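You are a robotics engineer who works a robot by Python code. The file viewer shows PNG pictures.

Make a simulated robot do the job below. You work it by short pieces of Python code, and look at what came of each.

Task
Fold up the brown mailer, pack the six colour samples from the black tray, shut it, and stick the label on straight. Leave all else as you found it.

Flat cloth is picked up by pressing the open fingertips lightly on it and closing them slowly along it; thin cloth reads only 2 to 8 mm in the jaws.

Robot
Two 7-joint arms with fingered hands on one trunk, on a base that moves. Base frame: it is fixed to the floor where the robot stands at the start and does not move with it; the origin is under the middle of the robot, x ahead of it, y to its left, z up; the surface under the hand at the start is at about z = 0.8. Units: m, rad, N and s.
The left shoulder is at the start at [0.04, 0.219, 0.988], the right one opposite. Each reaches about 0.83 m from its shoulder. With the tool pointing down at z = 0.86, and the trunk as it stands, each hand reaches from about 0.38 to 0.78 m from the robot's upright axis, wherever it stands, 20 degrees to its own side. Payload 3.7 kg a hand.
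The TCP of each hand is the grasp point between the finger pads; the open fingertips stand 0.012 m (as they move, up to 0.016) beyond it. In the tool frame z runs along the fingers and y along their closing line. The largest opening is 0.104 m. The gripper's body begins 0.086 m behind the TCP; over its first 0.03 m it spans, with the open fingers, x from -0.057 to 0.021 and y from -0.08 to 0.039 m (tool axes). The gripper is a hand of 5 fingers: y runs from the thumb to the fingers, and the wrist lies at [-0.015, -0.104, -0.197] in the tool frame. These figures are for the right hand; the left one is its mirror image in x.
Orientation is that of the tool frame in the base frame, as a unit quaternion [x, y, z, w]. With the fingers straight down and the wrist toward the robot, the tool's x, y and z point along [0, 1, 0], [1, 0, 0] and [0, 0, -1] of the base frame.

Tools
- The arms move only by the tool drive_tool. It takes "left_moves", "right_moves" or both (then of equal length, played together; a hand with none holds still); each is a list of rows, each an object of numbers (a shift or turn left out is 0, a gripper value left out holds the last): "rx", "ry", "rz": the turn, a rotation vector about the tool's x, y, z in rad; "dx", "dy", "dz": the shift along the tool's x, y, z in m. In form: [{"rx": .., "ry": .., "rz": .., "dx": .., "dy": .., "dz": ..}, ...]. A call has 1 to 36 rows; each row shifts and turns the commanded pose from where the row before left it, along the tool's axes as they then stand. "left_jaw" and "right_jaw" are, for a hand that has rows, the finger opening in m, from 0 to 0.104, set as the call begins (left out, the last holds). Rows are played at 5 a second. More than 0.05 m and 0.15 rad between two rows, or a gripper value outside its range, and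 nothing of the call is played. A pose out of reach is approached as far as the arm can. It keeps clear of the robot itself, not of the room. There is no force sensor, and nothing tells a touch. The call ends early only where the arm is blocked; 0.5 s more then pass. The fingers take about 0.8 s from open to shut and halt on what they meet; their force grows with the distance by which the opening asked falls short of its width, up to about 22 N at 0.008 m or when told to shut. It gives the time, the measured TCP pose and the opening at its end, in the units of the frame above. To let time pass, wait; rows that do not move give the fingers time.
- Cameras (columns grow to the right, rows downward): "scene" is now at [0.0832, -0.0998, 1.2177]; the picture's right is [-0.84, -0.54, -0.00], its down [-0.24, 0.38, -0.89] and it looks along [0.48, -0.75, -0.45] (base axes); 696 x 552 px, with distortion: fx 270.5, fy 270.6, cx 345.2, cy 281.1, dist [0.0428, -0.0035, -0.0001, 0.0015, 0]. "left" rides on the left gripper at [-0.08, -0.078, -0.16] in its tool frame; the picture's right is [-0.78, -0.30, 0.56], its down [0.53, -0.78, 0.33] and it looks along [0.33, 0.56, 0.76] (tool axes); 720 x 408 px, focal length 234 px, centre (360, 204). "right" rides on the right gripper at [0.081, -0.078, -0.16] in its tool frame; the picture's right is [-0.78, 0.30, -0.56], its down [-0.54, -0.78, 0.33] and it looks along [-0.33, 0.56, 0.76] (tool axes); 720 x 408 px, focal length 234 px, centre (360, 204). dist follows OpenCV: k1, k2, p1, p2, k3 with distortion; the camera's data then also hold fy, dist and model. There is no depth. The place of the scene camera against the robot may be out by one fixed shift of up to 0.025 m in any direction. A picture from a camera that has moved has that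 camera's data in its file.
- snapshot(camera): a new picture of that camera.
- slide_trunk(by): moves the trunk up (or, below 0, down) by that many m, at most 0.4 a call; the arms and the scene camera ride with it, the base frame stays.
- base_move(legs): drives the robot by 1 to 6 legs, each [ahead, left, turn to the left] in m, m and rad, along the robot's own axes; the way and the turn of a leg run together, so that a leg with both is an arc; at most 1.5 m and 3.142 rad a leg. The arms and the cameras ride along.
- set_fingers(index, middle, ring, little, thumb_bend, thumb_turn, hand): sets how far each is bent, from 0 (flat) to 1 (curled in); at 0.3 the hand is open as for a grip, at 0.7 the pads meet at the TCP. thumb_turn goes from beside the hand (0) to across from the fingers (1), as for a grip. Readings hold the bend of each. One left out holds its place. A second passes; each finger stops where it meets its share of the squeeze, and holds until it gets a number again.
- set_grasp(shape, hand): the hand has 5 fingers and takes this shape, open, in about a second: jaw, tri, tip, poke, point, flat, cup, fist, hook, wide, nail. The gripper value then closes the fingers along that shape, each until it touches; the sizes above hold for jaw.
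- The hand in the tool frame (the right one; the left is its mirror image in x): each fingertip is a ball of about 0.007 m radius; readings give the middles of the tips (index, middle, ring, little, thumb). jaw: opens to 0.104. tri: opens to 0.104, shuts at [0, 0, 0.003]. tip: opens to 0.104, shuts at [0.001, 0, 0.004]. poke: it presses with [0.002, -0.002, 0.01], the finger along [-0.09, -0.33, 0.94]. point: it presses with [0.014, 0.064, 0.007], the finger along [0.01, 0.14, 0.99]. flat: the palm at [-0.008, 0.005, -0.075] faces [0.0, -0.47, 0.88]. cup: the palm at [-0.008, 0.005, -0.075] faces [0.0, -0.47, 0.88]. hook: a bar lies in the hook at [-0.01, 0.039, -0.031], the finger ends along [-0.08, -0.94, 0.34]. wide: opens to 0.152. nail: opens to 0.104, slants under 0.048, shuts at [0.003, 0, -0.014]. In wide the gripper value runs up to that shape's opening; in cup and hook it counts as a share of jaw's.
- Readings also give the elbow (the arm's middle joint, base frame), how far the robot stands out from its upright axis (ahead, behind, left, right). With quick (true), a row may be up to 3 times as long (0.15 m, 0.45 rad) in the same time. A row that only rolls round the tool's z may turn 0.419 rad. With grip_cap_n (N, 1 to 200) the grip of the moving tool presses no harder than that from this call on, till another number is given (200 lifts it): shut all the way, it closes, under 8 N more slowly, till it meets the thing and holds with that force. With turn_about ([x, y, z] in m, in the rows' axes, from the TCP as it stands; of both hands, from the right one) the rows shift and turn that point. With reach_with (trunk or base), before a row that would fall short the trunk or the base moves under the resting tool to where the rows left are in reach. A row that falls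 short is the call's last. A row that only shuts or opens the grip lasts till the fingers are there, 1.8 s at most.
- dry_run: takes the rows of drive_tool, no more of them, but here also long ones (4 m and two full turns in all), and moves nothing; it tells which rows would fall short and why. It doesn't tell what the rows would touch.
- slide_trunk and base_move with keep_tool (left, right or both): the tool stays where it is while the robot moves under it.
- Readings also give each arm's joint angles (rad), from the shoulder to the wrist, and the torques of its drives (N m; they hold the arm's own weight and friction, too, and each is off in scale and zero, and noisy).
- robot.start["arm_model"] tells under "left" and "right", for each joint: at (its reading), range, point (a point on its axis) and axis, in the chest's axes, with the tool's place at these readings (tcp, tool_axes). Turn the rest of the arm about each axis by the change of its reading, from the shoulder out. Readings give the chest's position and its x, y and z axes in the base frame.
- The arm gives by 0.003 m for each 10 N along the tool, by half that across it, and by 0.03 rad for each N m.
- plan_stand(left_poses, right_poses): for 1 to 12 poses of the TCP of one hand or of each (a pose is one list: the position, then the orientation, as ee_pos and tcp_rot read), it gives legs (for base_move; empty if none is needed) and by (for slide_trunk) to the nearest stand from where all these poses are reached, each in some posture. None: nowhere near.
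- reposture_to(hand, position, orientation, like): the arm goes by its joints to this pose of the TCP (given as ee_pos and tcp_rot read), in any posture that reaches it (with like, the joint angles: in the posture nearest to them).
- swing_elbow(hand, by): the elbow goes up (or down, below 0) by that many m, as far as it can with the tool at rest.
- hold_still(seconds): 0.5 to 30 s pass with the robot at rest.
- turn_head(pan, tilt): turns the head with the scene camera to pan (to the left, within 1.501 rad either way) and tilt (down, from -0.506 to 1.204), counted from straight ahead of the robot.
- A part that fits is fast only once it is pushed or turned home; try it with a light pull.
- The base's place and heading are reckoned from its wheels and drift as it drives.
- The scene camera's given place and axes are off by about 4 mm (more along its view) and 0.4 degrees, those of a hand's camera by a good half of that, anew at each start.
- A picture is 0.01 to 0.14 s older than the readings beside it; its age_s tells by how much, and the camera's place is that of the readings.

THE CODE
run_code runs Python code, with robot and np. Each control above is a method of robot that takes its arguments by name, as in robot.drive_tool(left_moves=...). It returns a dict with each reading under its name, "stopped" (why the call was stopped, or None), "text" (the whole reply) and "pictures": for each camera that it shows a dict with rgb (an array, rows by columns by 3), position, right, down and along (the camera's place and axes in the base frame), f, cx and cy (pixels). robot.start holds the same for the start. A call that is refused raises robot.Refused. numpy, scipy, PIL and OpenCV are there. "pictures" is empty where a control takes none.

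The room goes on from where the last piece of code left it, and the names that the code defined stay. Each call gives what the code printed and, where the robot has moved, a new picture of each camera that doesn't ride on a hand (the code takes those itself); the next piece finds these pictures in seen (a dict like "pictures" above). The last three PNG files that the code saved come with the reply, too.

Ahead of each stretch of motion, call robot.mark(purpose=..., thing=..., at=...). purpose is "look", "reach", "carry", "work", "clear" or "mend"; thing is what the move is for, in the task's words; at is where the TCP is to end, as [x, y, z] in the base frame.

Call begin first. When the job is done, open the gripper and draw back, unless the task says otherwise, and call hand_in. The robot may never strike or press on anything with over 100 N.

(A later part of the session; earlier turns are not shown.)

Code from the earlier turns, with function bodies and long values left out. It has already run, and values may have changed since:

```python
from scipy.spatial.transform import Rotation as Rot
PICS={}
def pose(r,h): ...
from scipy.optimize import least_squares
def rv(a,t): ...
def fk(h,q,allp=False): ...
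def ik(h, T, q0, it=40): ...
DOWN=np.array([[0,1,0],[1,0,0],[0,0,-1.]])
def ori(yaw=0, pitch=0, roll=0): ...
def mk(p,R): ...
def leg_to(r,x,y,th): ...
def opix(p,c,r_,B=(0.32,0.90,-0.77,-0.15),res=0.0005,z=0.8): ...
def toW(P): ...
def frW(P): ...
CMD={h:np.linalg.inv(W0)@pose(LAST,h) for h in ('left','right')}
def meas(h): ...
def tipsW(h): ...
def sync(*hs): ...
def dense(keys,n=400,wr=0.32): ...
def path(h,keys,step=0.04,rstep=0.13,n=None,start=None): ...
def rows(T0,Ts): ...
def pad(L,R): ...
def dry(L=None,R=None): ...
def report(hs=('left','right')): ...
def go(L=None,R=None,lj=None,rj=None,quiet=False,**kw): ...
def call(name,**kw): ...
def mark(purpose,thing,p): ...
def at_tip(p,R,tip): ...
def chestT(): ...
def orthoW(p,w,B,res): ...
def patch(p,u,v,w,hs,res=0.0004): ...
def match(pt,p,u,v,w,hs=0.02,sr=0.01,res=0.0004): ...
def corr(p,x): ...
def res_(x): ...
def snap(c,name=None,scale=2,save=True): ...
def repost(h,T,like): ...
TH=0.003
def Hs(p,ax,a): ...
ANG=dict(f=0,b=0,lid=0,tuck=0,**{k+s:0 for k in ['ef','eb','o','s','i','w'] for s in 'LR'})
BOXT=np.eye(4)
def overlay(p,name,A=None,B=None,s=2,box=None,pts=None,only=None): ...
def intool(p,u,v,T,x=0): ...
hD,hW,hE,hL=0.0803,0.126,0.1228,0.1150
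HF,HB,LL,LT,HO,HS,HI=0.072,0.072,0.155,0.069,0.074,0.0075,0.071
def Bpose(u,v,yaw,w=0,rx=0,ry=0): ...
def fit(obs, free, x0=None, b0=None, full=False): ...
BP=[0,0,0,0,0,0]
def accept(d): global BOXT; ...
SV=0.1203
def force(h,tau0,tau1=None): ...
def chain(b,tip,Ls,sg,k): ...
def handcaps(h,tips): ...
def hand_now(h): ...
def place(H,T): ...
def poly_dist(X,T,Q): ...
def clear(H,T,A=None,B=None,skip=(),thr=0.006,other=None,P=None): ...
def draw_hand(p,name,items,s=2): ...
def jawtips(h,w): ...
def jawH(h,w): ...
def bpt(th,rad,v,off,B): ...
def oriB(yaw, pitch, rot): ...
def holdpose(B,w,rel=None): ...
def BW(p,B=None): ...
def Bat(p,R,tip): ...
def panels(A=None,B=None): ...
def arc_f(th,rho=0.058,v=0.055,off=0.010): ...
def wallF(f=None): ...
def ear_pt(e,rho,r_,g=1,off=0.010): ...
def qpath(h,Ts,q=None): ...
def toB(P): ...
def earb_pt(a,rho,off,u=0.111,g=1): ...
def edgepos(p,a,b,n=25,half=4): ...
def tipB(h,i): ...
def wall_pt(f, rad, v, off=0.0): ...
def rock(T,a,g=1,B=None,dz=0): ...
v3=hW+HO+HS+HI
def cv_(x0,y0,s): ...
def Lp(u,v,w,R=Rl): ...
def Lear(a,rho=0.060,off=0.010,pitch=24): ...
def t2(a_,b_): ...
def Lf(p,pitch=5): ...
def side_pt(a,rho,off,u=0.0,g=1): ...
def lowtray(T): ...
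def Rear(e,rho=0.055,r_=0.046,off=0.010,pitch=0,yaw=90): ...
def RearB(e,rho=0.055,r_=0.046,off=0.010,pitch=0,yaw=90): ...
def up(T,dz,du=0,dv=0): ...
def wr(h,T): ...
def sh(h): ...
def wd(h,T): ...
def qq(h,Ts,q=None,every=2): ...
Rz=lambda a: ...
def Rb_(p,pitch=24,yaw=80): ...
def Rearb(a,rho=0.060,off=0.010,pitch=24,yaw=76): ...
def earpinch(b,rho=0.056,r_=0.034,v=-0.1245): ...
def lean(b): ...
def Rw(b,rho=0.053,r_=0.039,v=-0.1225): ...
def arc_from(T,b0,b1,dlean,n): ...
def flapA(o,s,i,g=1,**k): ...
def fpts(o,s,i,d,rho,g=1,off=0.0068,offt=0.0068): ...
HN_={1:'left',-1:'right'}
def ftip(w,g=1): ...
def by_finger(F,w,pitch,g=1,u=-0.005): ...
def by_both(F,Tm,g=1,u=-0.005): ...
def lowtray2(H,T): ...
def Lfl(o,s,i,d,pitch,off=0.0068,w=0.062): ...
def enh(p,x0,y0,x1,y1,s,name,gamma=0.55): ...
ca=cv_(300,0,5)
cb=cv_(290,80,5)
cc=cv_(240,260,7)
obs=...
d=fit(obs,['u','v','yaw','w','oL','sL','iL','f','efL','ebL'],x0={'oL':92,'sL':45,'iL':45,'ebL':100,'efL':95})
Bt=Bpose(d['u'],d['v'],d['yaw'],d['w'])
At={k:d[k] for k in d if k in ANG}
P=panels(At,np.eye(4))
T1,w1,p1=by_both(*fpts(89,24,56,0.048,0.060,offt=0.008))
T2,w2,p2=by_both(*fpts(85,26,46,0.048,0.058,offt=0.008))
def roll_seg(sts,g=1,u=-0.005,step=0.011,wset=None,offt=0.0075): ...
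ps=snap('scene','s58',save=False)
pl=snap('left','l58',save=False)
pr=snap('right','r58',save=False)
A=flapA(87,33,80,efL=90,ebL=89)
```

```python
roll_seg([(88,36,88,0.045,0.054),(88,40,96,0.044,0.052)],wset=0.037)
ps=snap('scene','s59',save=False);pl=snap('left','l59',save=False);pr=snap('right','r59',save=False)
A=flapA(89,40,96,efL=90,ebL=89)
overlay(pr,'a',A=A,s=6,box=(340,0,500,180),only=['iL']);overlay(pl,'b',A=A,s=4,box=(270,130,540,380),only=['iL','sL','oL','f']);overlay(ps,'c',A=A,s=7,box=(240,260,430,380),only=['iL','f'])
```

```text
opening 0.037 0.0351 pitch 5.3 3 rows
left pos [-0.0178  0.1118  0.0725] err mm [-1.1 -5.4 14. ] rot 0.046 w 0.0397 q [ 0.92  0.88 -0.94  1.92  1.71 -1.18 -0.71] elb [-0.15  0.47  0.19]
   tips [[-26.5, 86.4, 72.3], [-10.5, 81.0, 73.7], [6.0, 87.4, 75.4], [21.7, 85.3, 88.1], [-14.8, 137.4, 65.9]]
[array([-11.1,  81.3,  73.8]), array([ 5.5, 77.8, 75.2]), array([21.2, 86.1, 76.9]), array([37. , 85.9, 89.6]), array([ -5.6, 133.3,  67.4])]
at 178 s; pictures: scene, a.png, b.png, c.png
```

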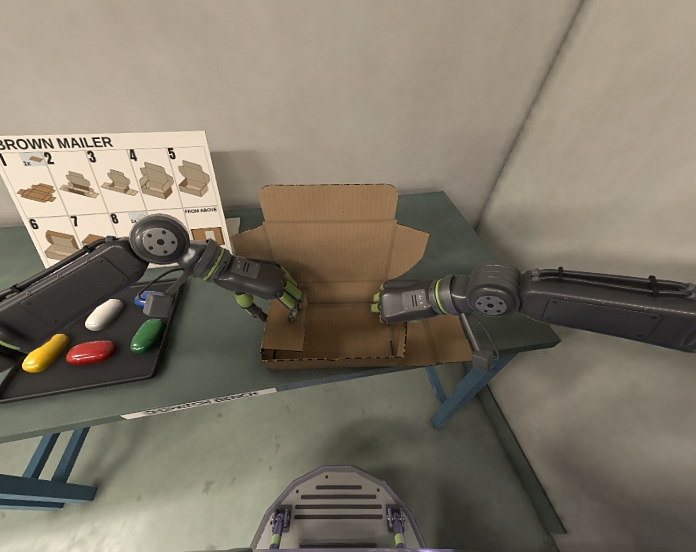

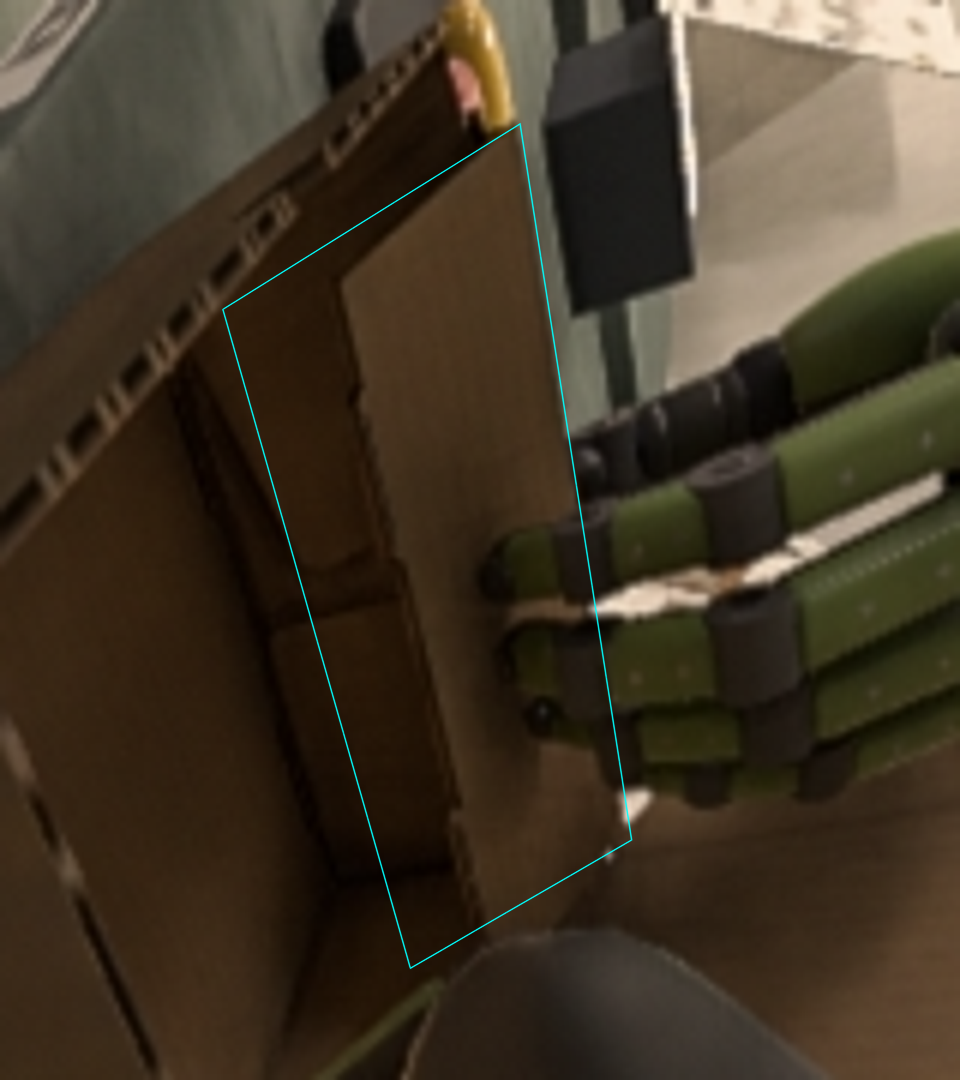

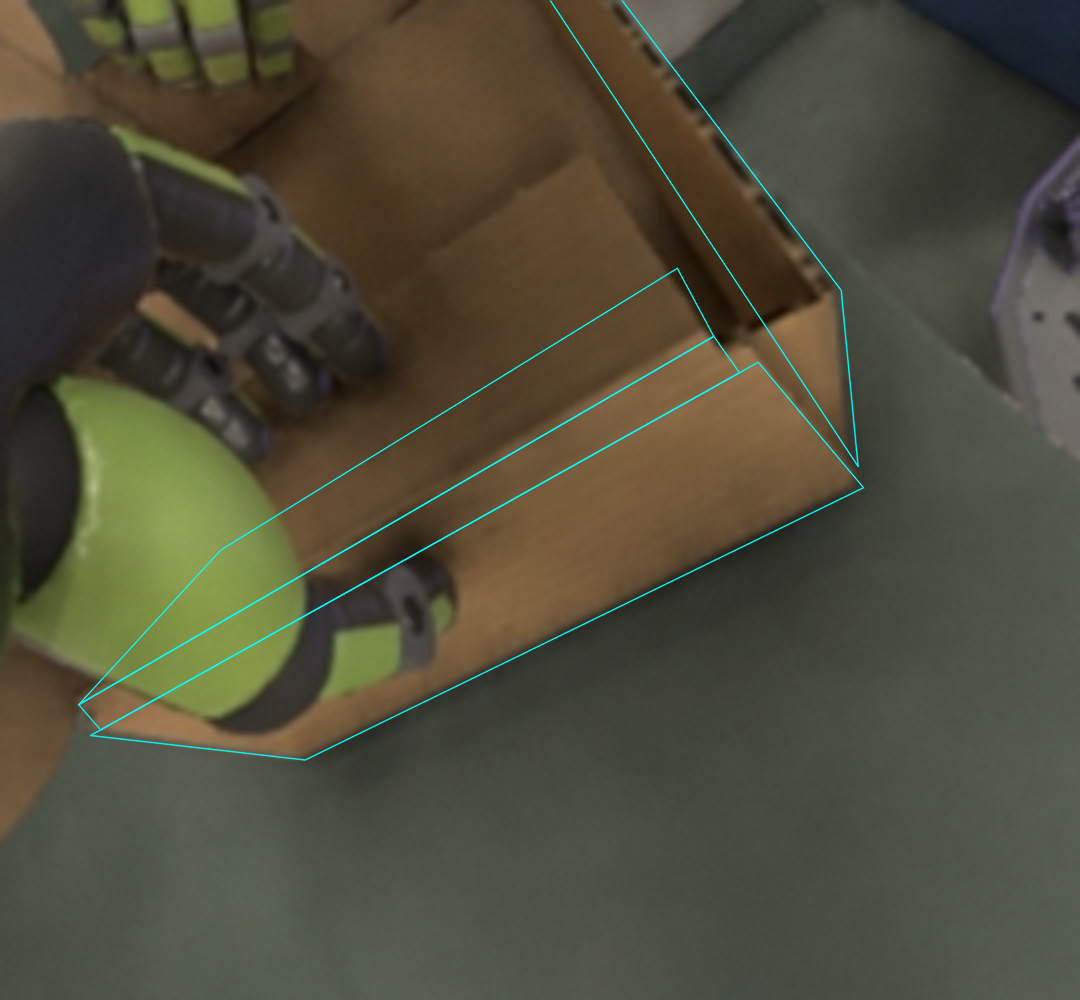

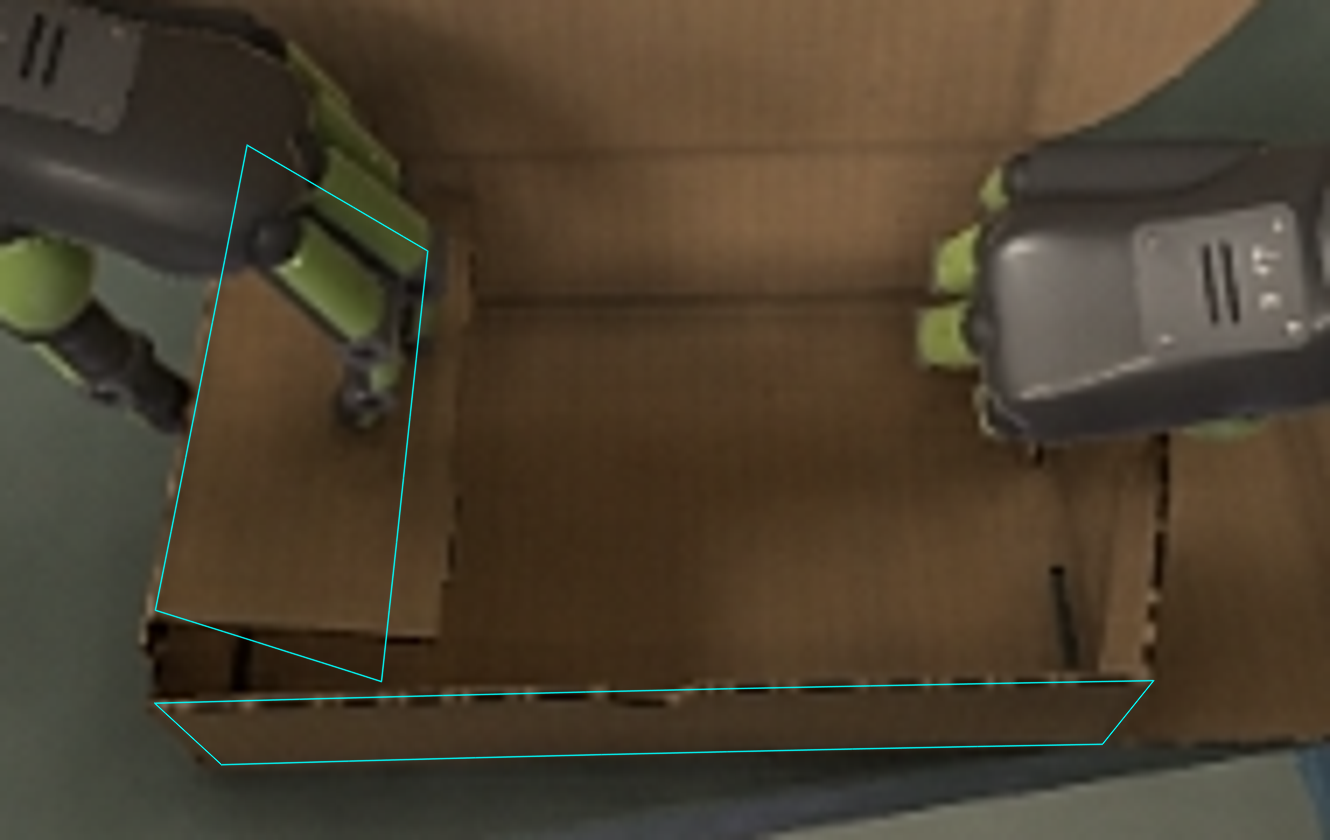

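```python
accept({'f':79,'oL':89,'sL':30,'iL':80,'efL':90,'ebL':89})
TLe,wLe,_=by_both(*fpts(88,32,80,0.046,0.060,offt=0.0075))
print(wLe)
def spanT(F,Tm,tipsR,i=1):
    # pose putting finger i at F and the thumb at Tm (box frame), no roll
    a_=np.array(tipsR[i])-np.array(tipsR[4]);b_=np.array(F)-np.array(Tm)
    def res(x):
        r_=ori(x[0],x[1])@a_;return r_/np.linalg.norm(r_)-b_/np.linalg.norm(b_)
    x=least_squares(res,[0,5]).x;return Bat(F,ori(*x),tipsR[i]),x
WIDE0=np.array([[0.006,0.077,-0.008],[-0.011,0.078,-0.006],[-0.028,0.077,-0.01],[-0.045,0.07,-0.025],[0,-0.077,-0.008]])
Tsp,x=spanT([0.048,-0.136,0.086],[-0.105,-0.100,0.060],WIDE0);print(x,Tsp[:3,3])
HRw=handcaps('right',WIDE0);HLn=hand_now('left');HR35=jawH('right',0.035)
print(clear(HRw,Tsp,A={'b':78,'ebR':76},thr=0.015,other=(HLn,meas('left'))))
Rsp=up(Tsp,0.032,du=-0.004)
Kb=[up(T,0.0035*(i+1)) for i,T in enumerate(arc_from(CMD['right'],88.5,81,-1.5,2))]
Ru=BOXT@mk([0.018,-0.122,0.085],oriB(88,4,16));Ru2=BOXT@mk([-0.005,-0.122,0.118],oriB(55,6,6))
Kr=[Kb[-1]]+path('right',[Ru,Ru2,Rsp],step=0.03,start=Kb[-1])
for T in Kr:print(np.round(T[:3,3],3),clear(HR35,T,A={'b':78,'ebR':84},thr=0.006,other=(HLn,meas('left'))))
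qq('right',Kb+Kr+[Tsp],every=3)
dry(R=Kb+Kr+[Tsp]);
```

```text
0.04435913658252432
[-9.1263 10.1558] [-0.0637 -0.1049  0.0648]
{'t1-f': -3, 't2-f': -7, 't1-efR': 13, 't2-efR': 15, 'i2-ebR': 11, 'm1-ebR': 14, 'm2-ebR': -1, 'r2-ebR': 11}
[-0.015 -0.114  0.039] {'t1-ebR': 1, 't2-ebR': 2}
[-0.018 -0.117  0.063] {'t1-ebR': 6, 't2-ebR': 5}
[-0.022 -0.119  0.084] {}
[-0.028 -0.119  0.097] {}
[-0.033 -0.118  0.105] {}
[-0.037 -0.118  0.111] {}
[-0.041 -0.117  0.115] {}
[-0.045 -0.116  0.116] {}
[-0.049 -0.115  0.116] {}
[-0.052 -0.114  0.116] {}
[-0.056 -0.113  0.116] {}
[-0.058 -0.112  0.114] {}
[-0.061 -0.111  0.112] {}
[-0.063 -0.109  0.11 ] {}
[-0.065 -0.108  0.106] {}
[-0.067 -0.106  0.102] {}
[-0.068 -0.105  0.097] {}
0 [-0.017 -0.114  0.032] wd 0.353 [ 1.42  1.   -1.78  2.05  1.45 -0.48 -0.84]  margin 0.47
3 [-0.018 -0.117  0.063] wd 0.36 [ 1.51  0.99 -1.74  2.02  1.67 -0.61 -0.86]  margin 0.5
6 [-0.033 -0.118  0.105] wd 0.343 [ 1.62  1.04 -1.74  2.09  1.66 -0.67 -0.42]  margin 0.43
9 [-0.045 -0.116  0.116] wd 0.298 [ 1.66  1.08 -1.77  2.26  1.21 -0.69  0.34]  margin 0.26
12 [-0.056 -0.113  0.116] wd 0.256 [ 1.59  1.04 -1.7   2.42  0.79 -0.99  1.01]  margin 0.1
15 [-0.063 -0.109  0.11 ] wd 0.235 [ 1.53  0.87 -1.68  2.49  0.62 -1.41  1.48]  margin 0.02
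18 [-0.068 -0.105  0.097] wd 0.244 [ 1.46  0.65 -1.66  2.46  0.61 -1.82  1.86]  margin 0.06
19 [-0.064 -0.105  0.065] wd 0.256 [ 1.4   0.65 -1.74  2.42  0.5  -1.77  1.87]  margin 0.1
every row is in reach
right fingertips at the last pose, as now bent (base frame): [[0.298, -0.645, 0.866], [0.289, -0.66, 0.867], [0.279, -0.672, 0.871], [0.268, -0.685, 0.881], [0.285, -0.645, 0.865]]
at 178 s; pictures: scene
```

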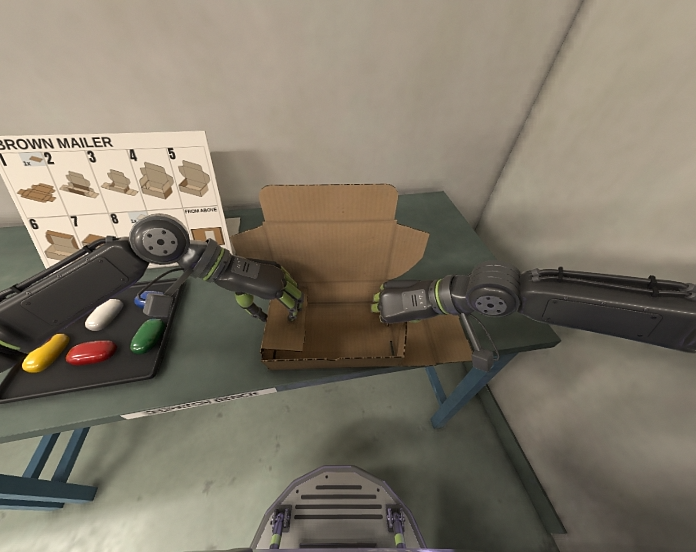

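```python
import inspect
print(ANG,BP)
report()
snap('scene','s100');snap('left','l100');snap('right','r100')
```

```text
{'f': 79, 'b': 88.5, 'lid': 0, 'tuck': 0, 'efL': 90, 'efR': np.float64(78.99569924777269), 'ebL': 89, 'ebR': np.float64(95.12979268499112), 'oL': 89, 'oR': 0, 'sL': 30, 'sR': 0, 'iL': 80, 'iR': 0, 'wL': 0, 'wR': 0} [np.float64(-0.025307801468982864), np.float64(0.004404874309837049), np.float64(-6.89586334837584), -0.0015, 0, 0]
left pos [-0.0178  0.1118  0.0725] err mm [-1.1 -5.4 14. ] rot 0.046 w 0.0397 q [ 0.92  0.88 -0.94  1.92  1.71 -1.18 -0.71] elb [-0.15  0.47  0.19]
   tips [[-26.5, 86.4, 72.3], [-10.5, 81.0, 73.7], [6.0, 87.4, 75.4], [21.7, 85.3, 88.1], [-14.8, 137.4, 65.9]]
right pos [-0.0188 -0.1111  0.0317] err mm [0.4 2.3 6.9] rot 0.017 w 0.0 q [ 1.41  1.   -1.78  2.07  1.36 -0.46 -0.78] elb [-0.29 -0.44  0.28]
   tips [[-22.9, -106.7, 25.7], [-7.3, -107.3, 35.1], [4.2, -110.5, 46.4], [11.9, -112.5, 63.3], [-17.6, -118.7, 28.3]]
at 178 s; pictures: s100.png, l100.png, r100.png
```

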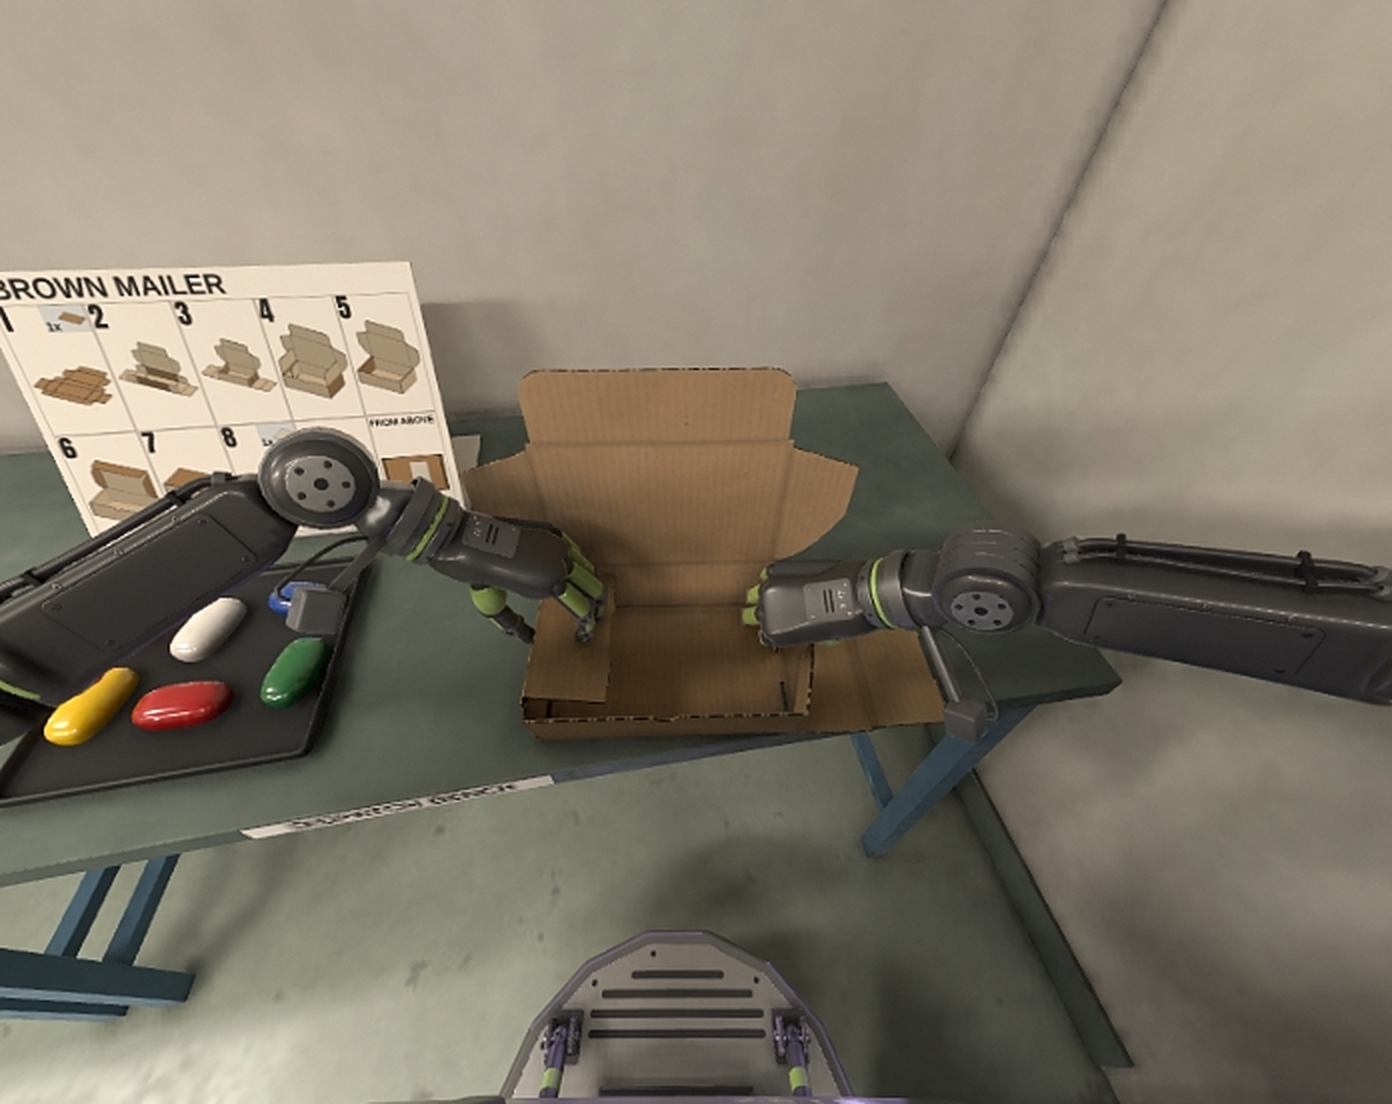

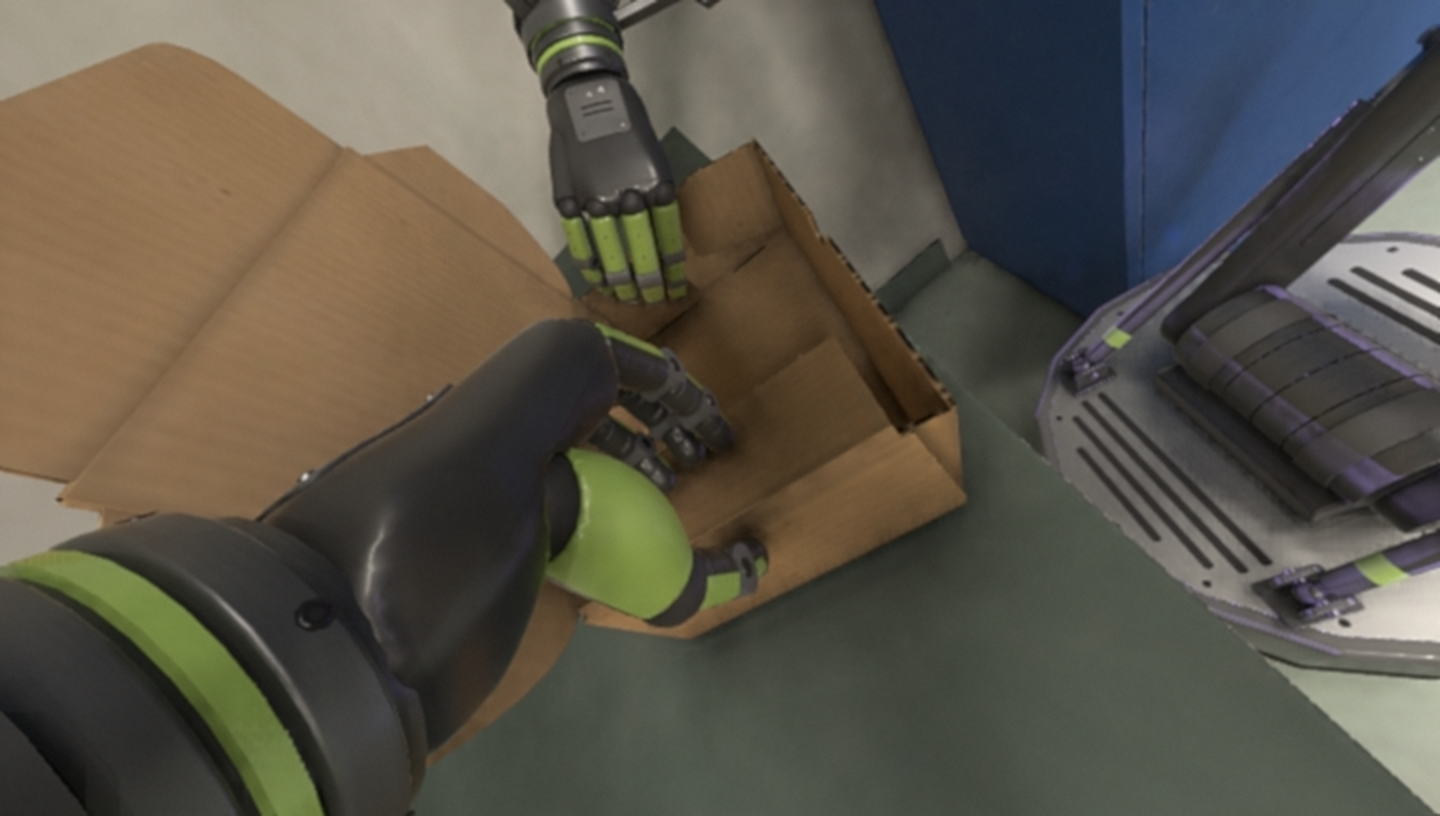

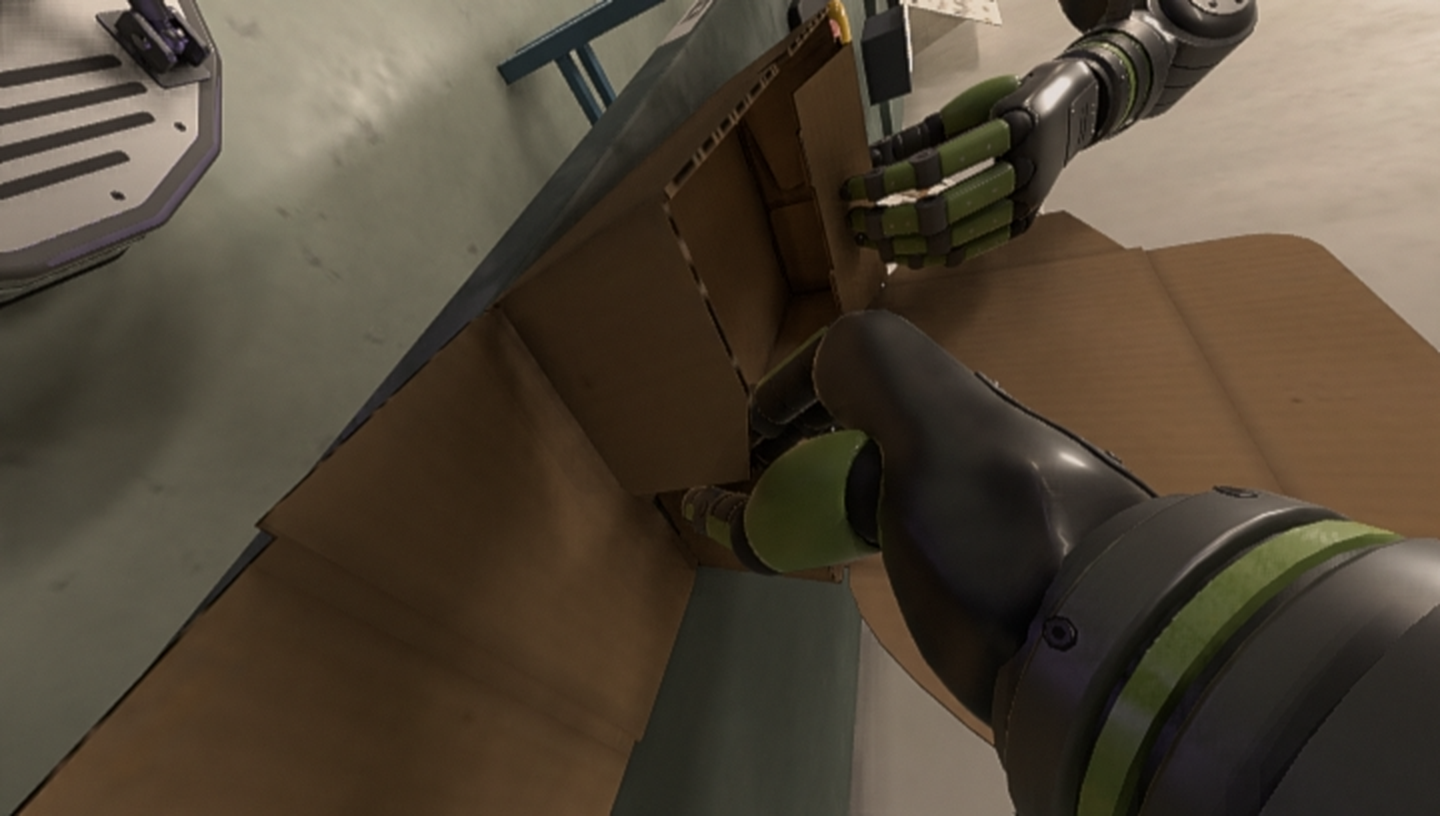

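```python
print(len(Kb),len(Kr));print(np.round(TLe,4));print(np.round(np.linalg.inv(BOXT)@Tsp,3));print(np.round(np.linalg.inv(BOXT)@Rsp,3))
Bi=np.linalg.inv(BOXT)
for T in list(Kb)+list(Kr): print(np.round((Bi@T)[:3,3],3),np.round(Rot.from_matrix((Bi@T)[:3,:3]@DOWN.T).as_euler('ZXY',degrees=True),1))
print(WIDE0)
dry(R=list(Kb)+list(Kr))
qq('right',list(Kb)+list(Kr)+[Tsp],every=3)
```

```text
2 17
[[ 0.9928 -0.1168 -0.0279 -0.0171]
 [-0.1201 -0.9656 -0.2308  0.114 ]
 [ 0.      0.2325 -0.9726  0.0711]
 [ 0.      0.      0.      1.    ]]
[[ 0.159  0.972  0.174 -0.025]
 [ 0.987 -0.156 -0.028 -0.113]
 [ 0.     0.176 -0.984  0.066]
 [ 0.     0.     0.     1.   ]]
[[ 0.159  0.972  0.174 -0.029]
 [ 0.987 -0.156 -0.028 -0.114]
 [ 0.     0.176 -0.984  0.098]
 [ 0.     0.     0.     1.   ]]
[ 0.022 -0.116  0.034] [ 94.2 -28.8  -3.1]
[ 0.025 -0.116  0.041] [ 94.2 -28.1  -3.2]
[ 0.025 -0.116  0.041] [ 94.2 -28.1  -3.2]
[ 0.022 -0.12   0.065] [ 91.8 -21.5  -3.8]
[ 0.018 -0.122  0.086] [ 87.6 -15.7  -4.7]
[ 0.012 -0.122  0.098] [ 81.1 -12.3  -6. ]
[ 0.008 -0.123  0.106] [74.7 -9.7 -7.2]
[ 0.003 -0.122  0.113] [67.8 -7.5 -8.3]
[-0.001 -0.122  0.117] [60.9 -5.8 -9.1]
[-0.006 -0.122  0.118] [53.9 -4.8 -9.5]
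[-0.009 -0.121  0.118] [47.  -4.2 -9.7]
[-0.013 -0.121  0.118] [ 39.9  -3.6 -10. ]
[-0.016 -0.12   0.117] [ 33.   -3.  -10.1]
[-0.019 -0.119  0.116] [ 25.8  -2.5 -10.3]
[-0.022 -0.118  0.114] [ 18.8  -1.9 -10.4]
[-0.024 -0.117  0.111] [ 11.9  -1.4 -10.4]
[-0.026 -0.116  0.108] [  4.8  -0.9 -10.4]
[-0.028 -0.115  0.104] [ -2.1  -0.4 -10.3]
[-0.029 -0.114  0.098] [ -9.1   0.  -10.2]
[[ 0.006  0.077 -0.008]
 [-0.011  0.078 -0.006]
 [-0.028  0.077 -0.01 ]
 [-0.045  0.07  -0.025]
 [ 0.    -0.077 -0.008]]
every row is in reach
right fingertips at the last pose, as now bent (base frame): [[0.294, -0.645, 0.898], [0.285, -0.659, 0.899], [0.275, -0.672, 0.903], [0.264, -0.684, 0.913], [0.281, -0.644, 0.897]]
0 [-0.017 -0.114  0.032] wd 0.353 [ 1.42  1.   -1.78  2.05  1.45 -0.48 -0.84]  margin 0.47
3 [-0.018 -0.117  0.063] wd 0.36 [ 1.51  0.99 -1.74  2.02  1.67 -0.61 -0.86]  margin 0.5
6 [-0.033 -0.118  0.105] wd 0.343 [ 1.62  1.04 -1.74  2.09  1.66 -0.67 -0.42]  margin 0.43
9 [-0.045 -0.116  0.116] wd 0.298 [ 1.66  1.08 -1.77  2.26  1.21 -0.69  0.34]  margin 0.26
12 [-0.056 -0.113  0.116] wd 0.256 [ 1.59  1.04 -1.7   2.42  0.79 -0.99  1.01]  margin 0.1
15 [-0.063 -0.109  0.11 ] wd 0.235 [ 1.53  0.87 -1.68  2.49  0.62 -1.41  1.48]  margin 0.02
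18 [-0.068 -0.105  0.097] wd 0.244 [ 1.46  0.65 -1.66  2.46  0.61 -1.82  1.86]  margin 0.06
19 [-0.064 -0.105  0.065] wd 0.256 [ 1.4   0.65 -1.74  2.42  0.5  -1.77  1.87]  margin 0.1
at 178 s; pictures: scene
```

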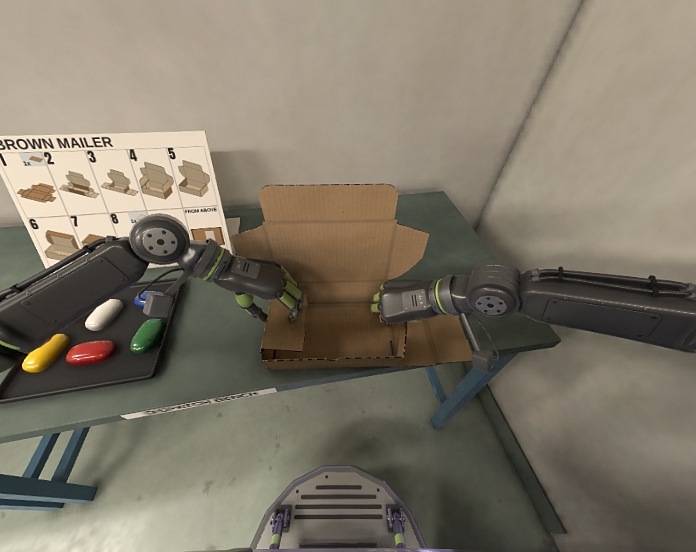

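```python
mark('mend','front and back wall of the mailer (regrip to hold both upright)',Tsp[:3,3])
go(L=path('left',[TLe],n=2),R=list(Kb),lj=0.044,quiet=True)
report()
go(R=list(Kr),rj=0.035)
snap('scene','s101',save=False);snap('left','l101');snap('right','r101')
enh(PICS['s101'],220,170,500,400,4,'s101c',0.8)
```

```text
left pos [-0.0189  0.1118  0.0726] err mm [-1.8 -2.2  1.5] rot 0.015 w 0.0449 q [ 0.84  0.91 -0.88  1.92  1.8  -1.11 -0.81] elb [-0.16  0.48  0.18]
   tips [[-28.2, 83.8, 75.0], [-11.6, 81.1, 75.9], [4.4, 79.9, 80.2], [20.5, 80.0, 91.7], [-15.4, 140.3, 63.2]]
right pos [-0.0147 -0.1156  0.0418] err mm [ 0.1 -1.7  2.7] rot 0.006 w 0.0 q [ 1.44  1.   -1.76  2.06  1.48 -0.52 -0.83] elb [-0.28 -0.44  0.29]
   tips [[-18.9, -110.9, 34.9], [-3.2, -111.9, 44.7], [8.8, -115.2, 55.6], [16.7, -117.2, 73.8], [-14.3, -123.8, 38.1]]
right pos [-0.0681 -0.1055  0.0977] err mm [-0.4 -0.6  0.9] rot 0.01 w 0.0351 q [ 1.43  0.65 -1.63  2.47  0.59 -1.86  1.85] elb [-0.19 -0.37  0.28]
   tips [[-42.1, -106.1, 98.1], [-47.4, -123.3, 98.1], [-52.3, -139.2, 102.0], [-56.9, -152.7, 114.2], [-91.4, -98.4, 90.3]]
at 185 s; pictures: scene, l101.png, r101.png, s101c.png
```

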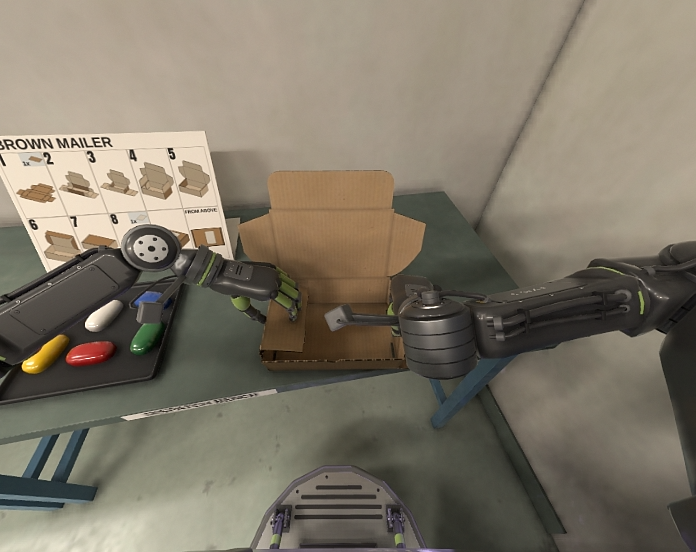

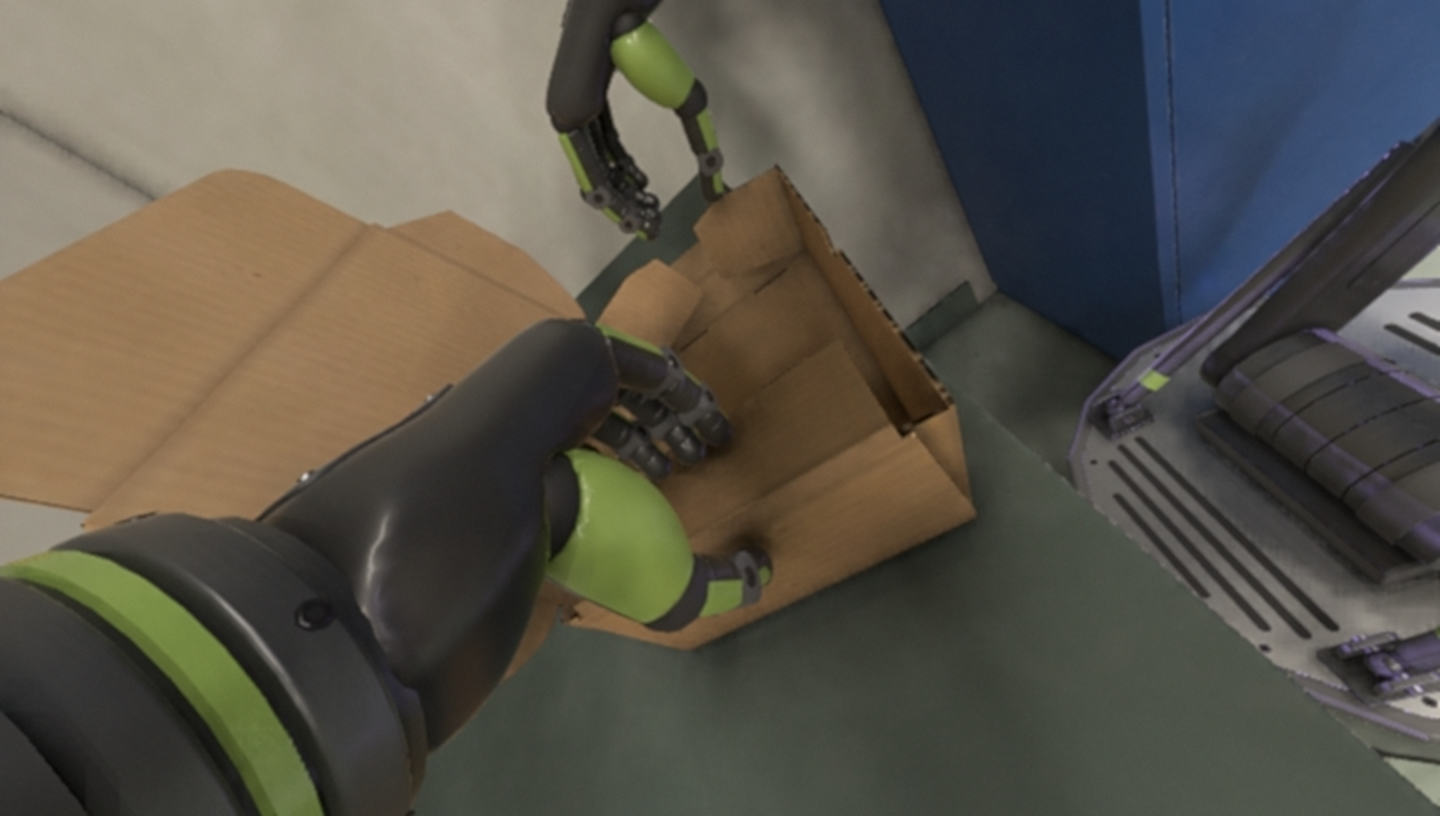

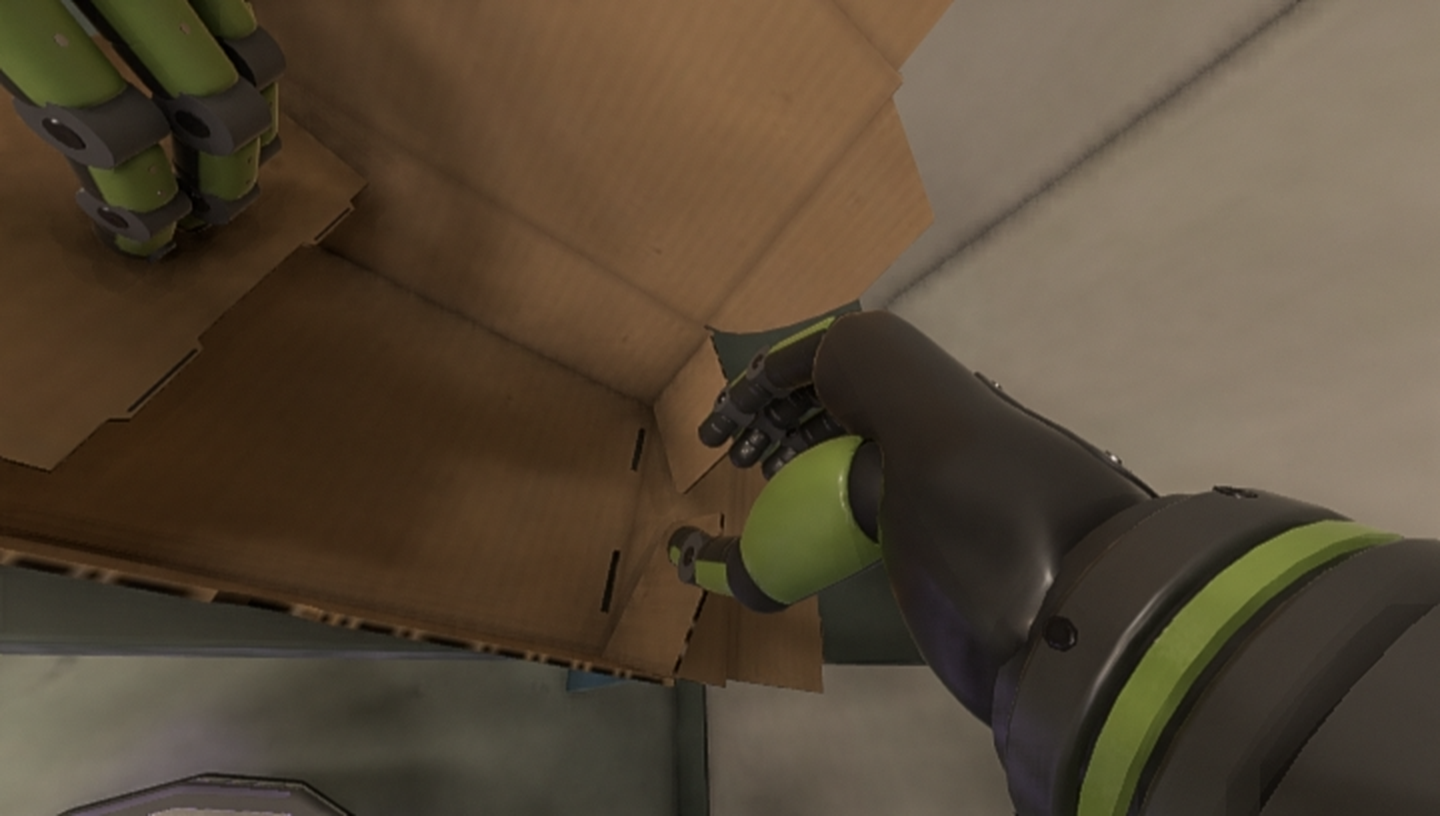

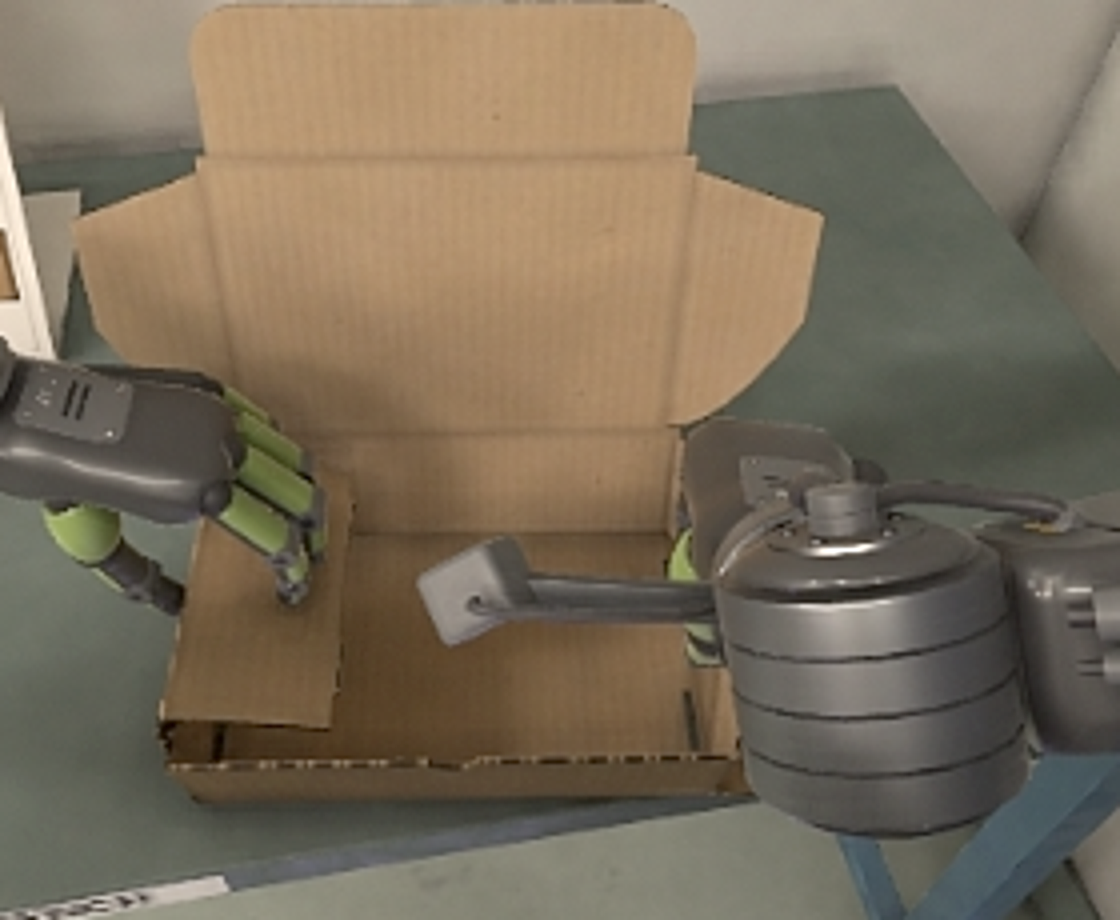

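```python
A={'b':78,'ebR':76,'efR':78}
overlay(PICS['r101'],'o1',A,s=2)
overlay(PICS['l101'],'o2',A,s=5,box=(260,60,500,230),only=['ebR','efR','f','b','base'])
enh(PICS['r101'],280,140,440,360,5,'o3',0.6)
```

```text
at 185 s; pictures: o1.png, o2.png, o3.png
```

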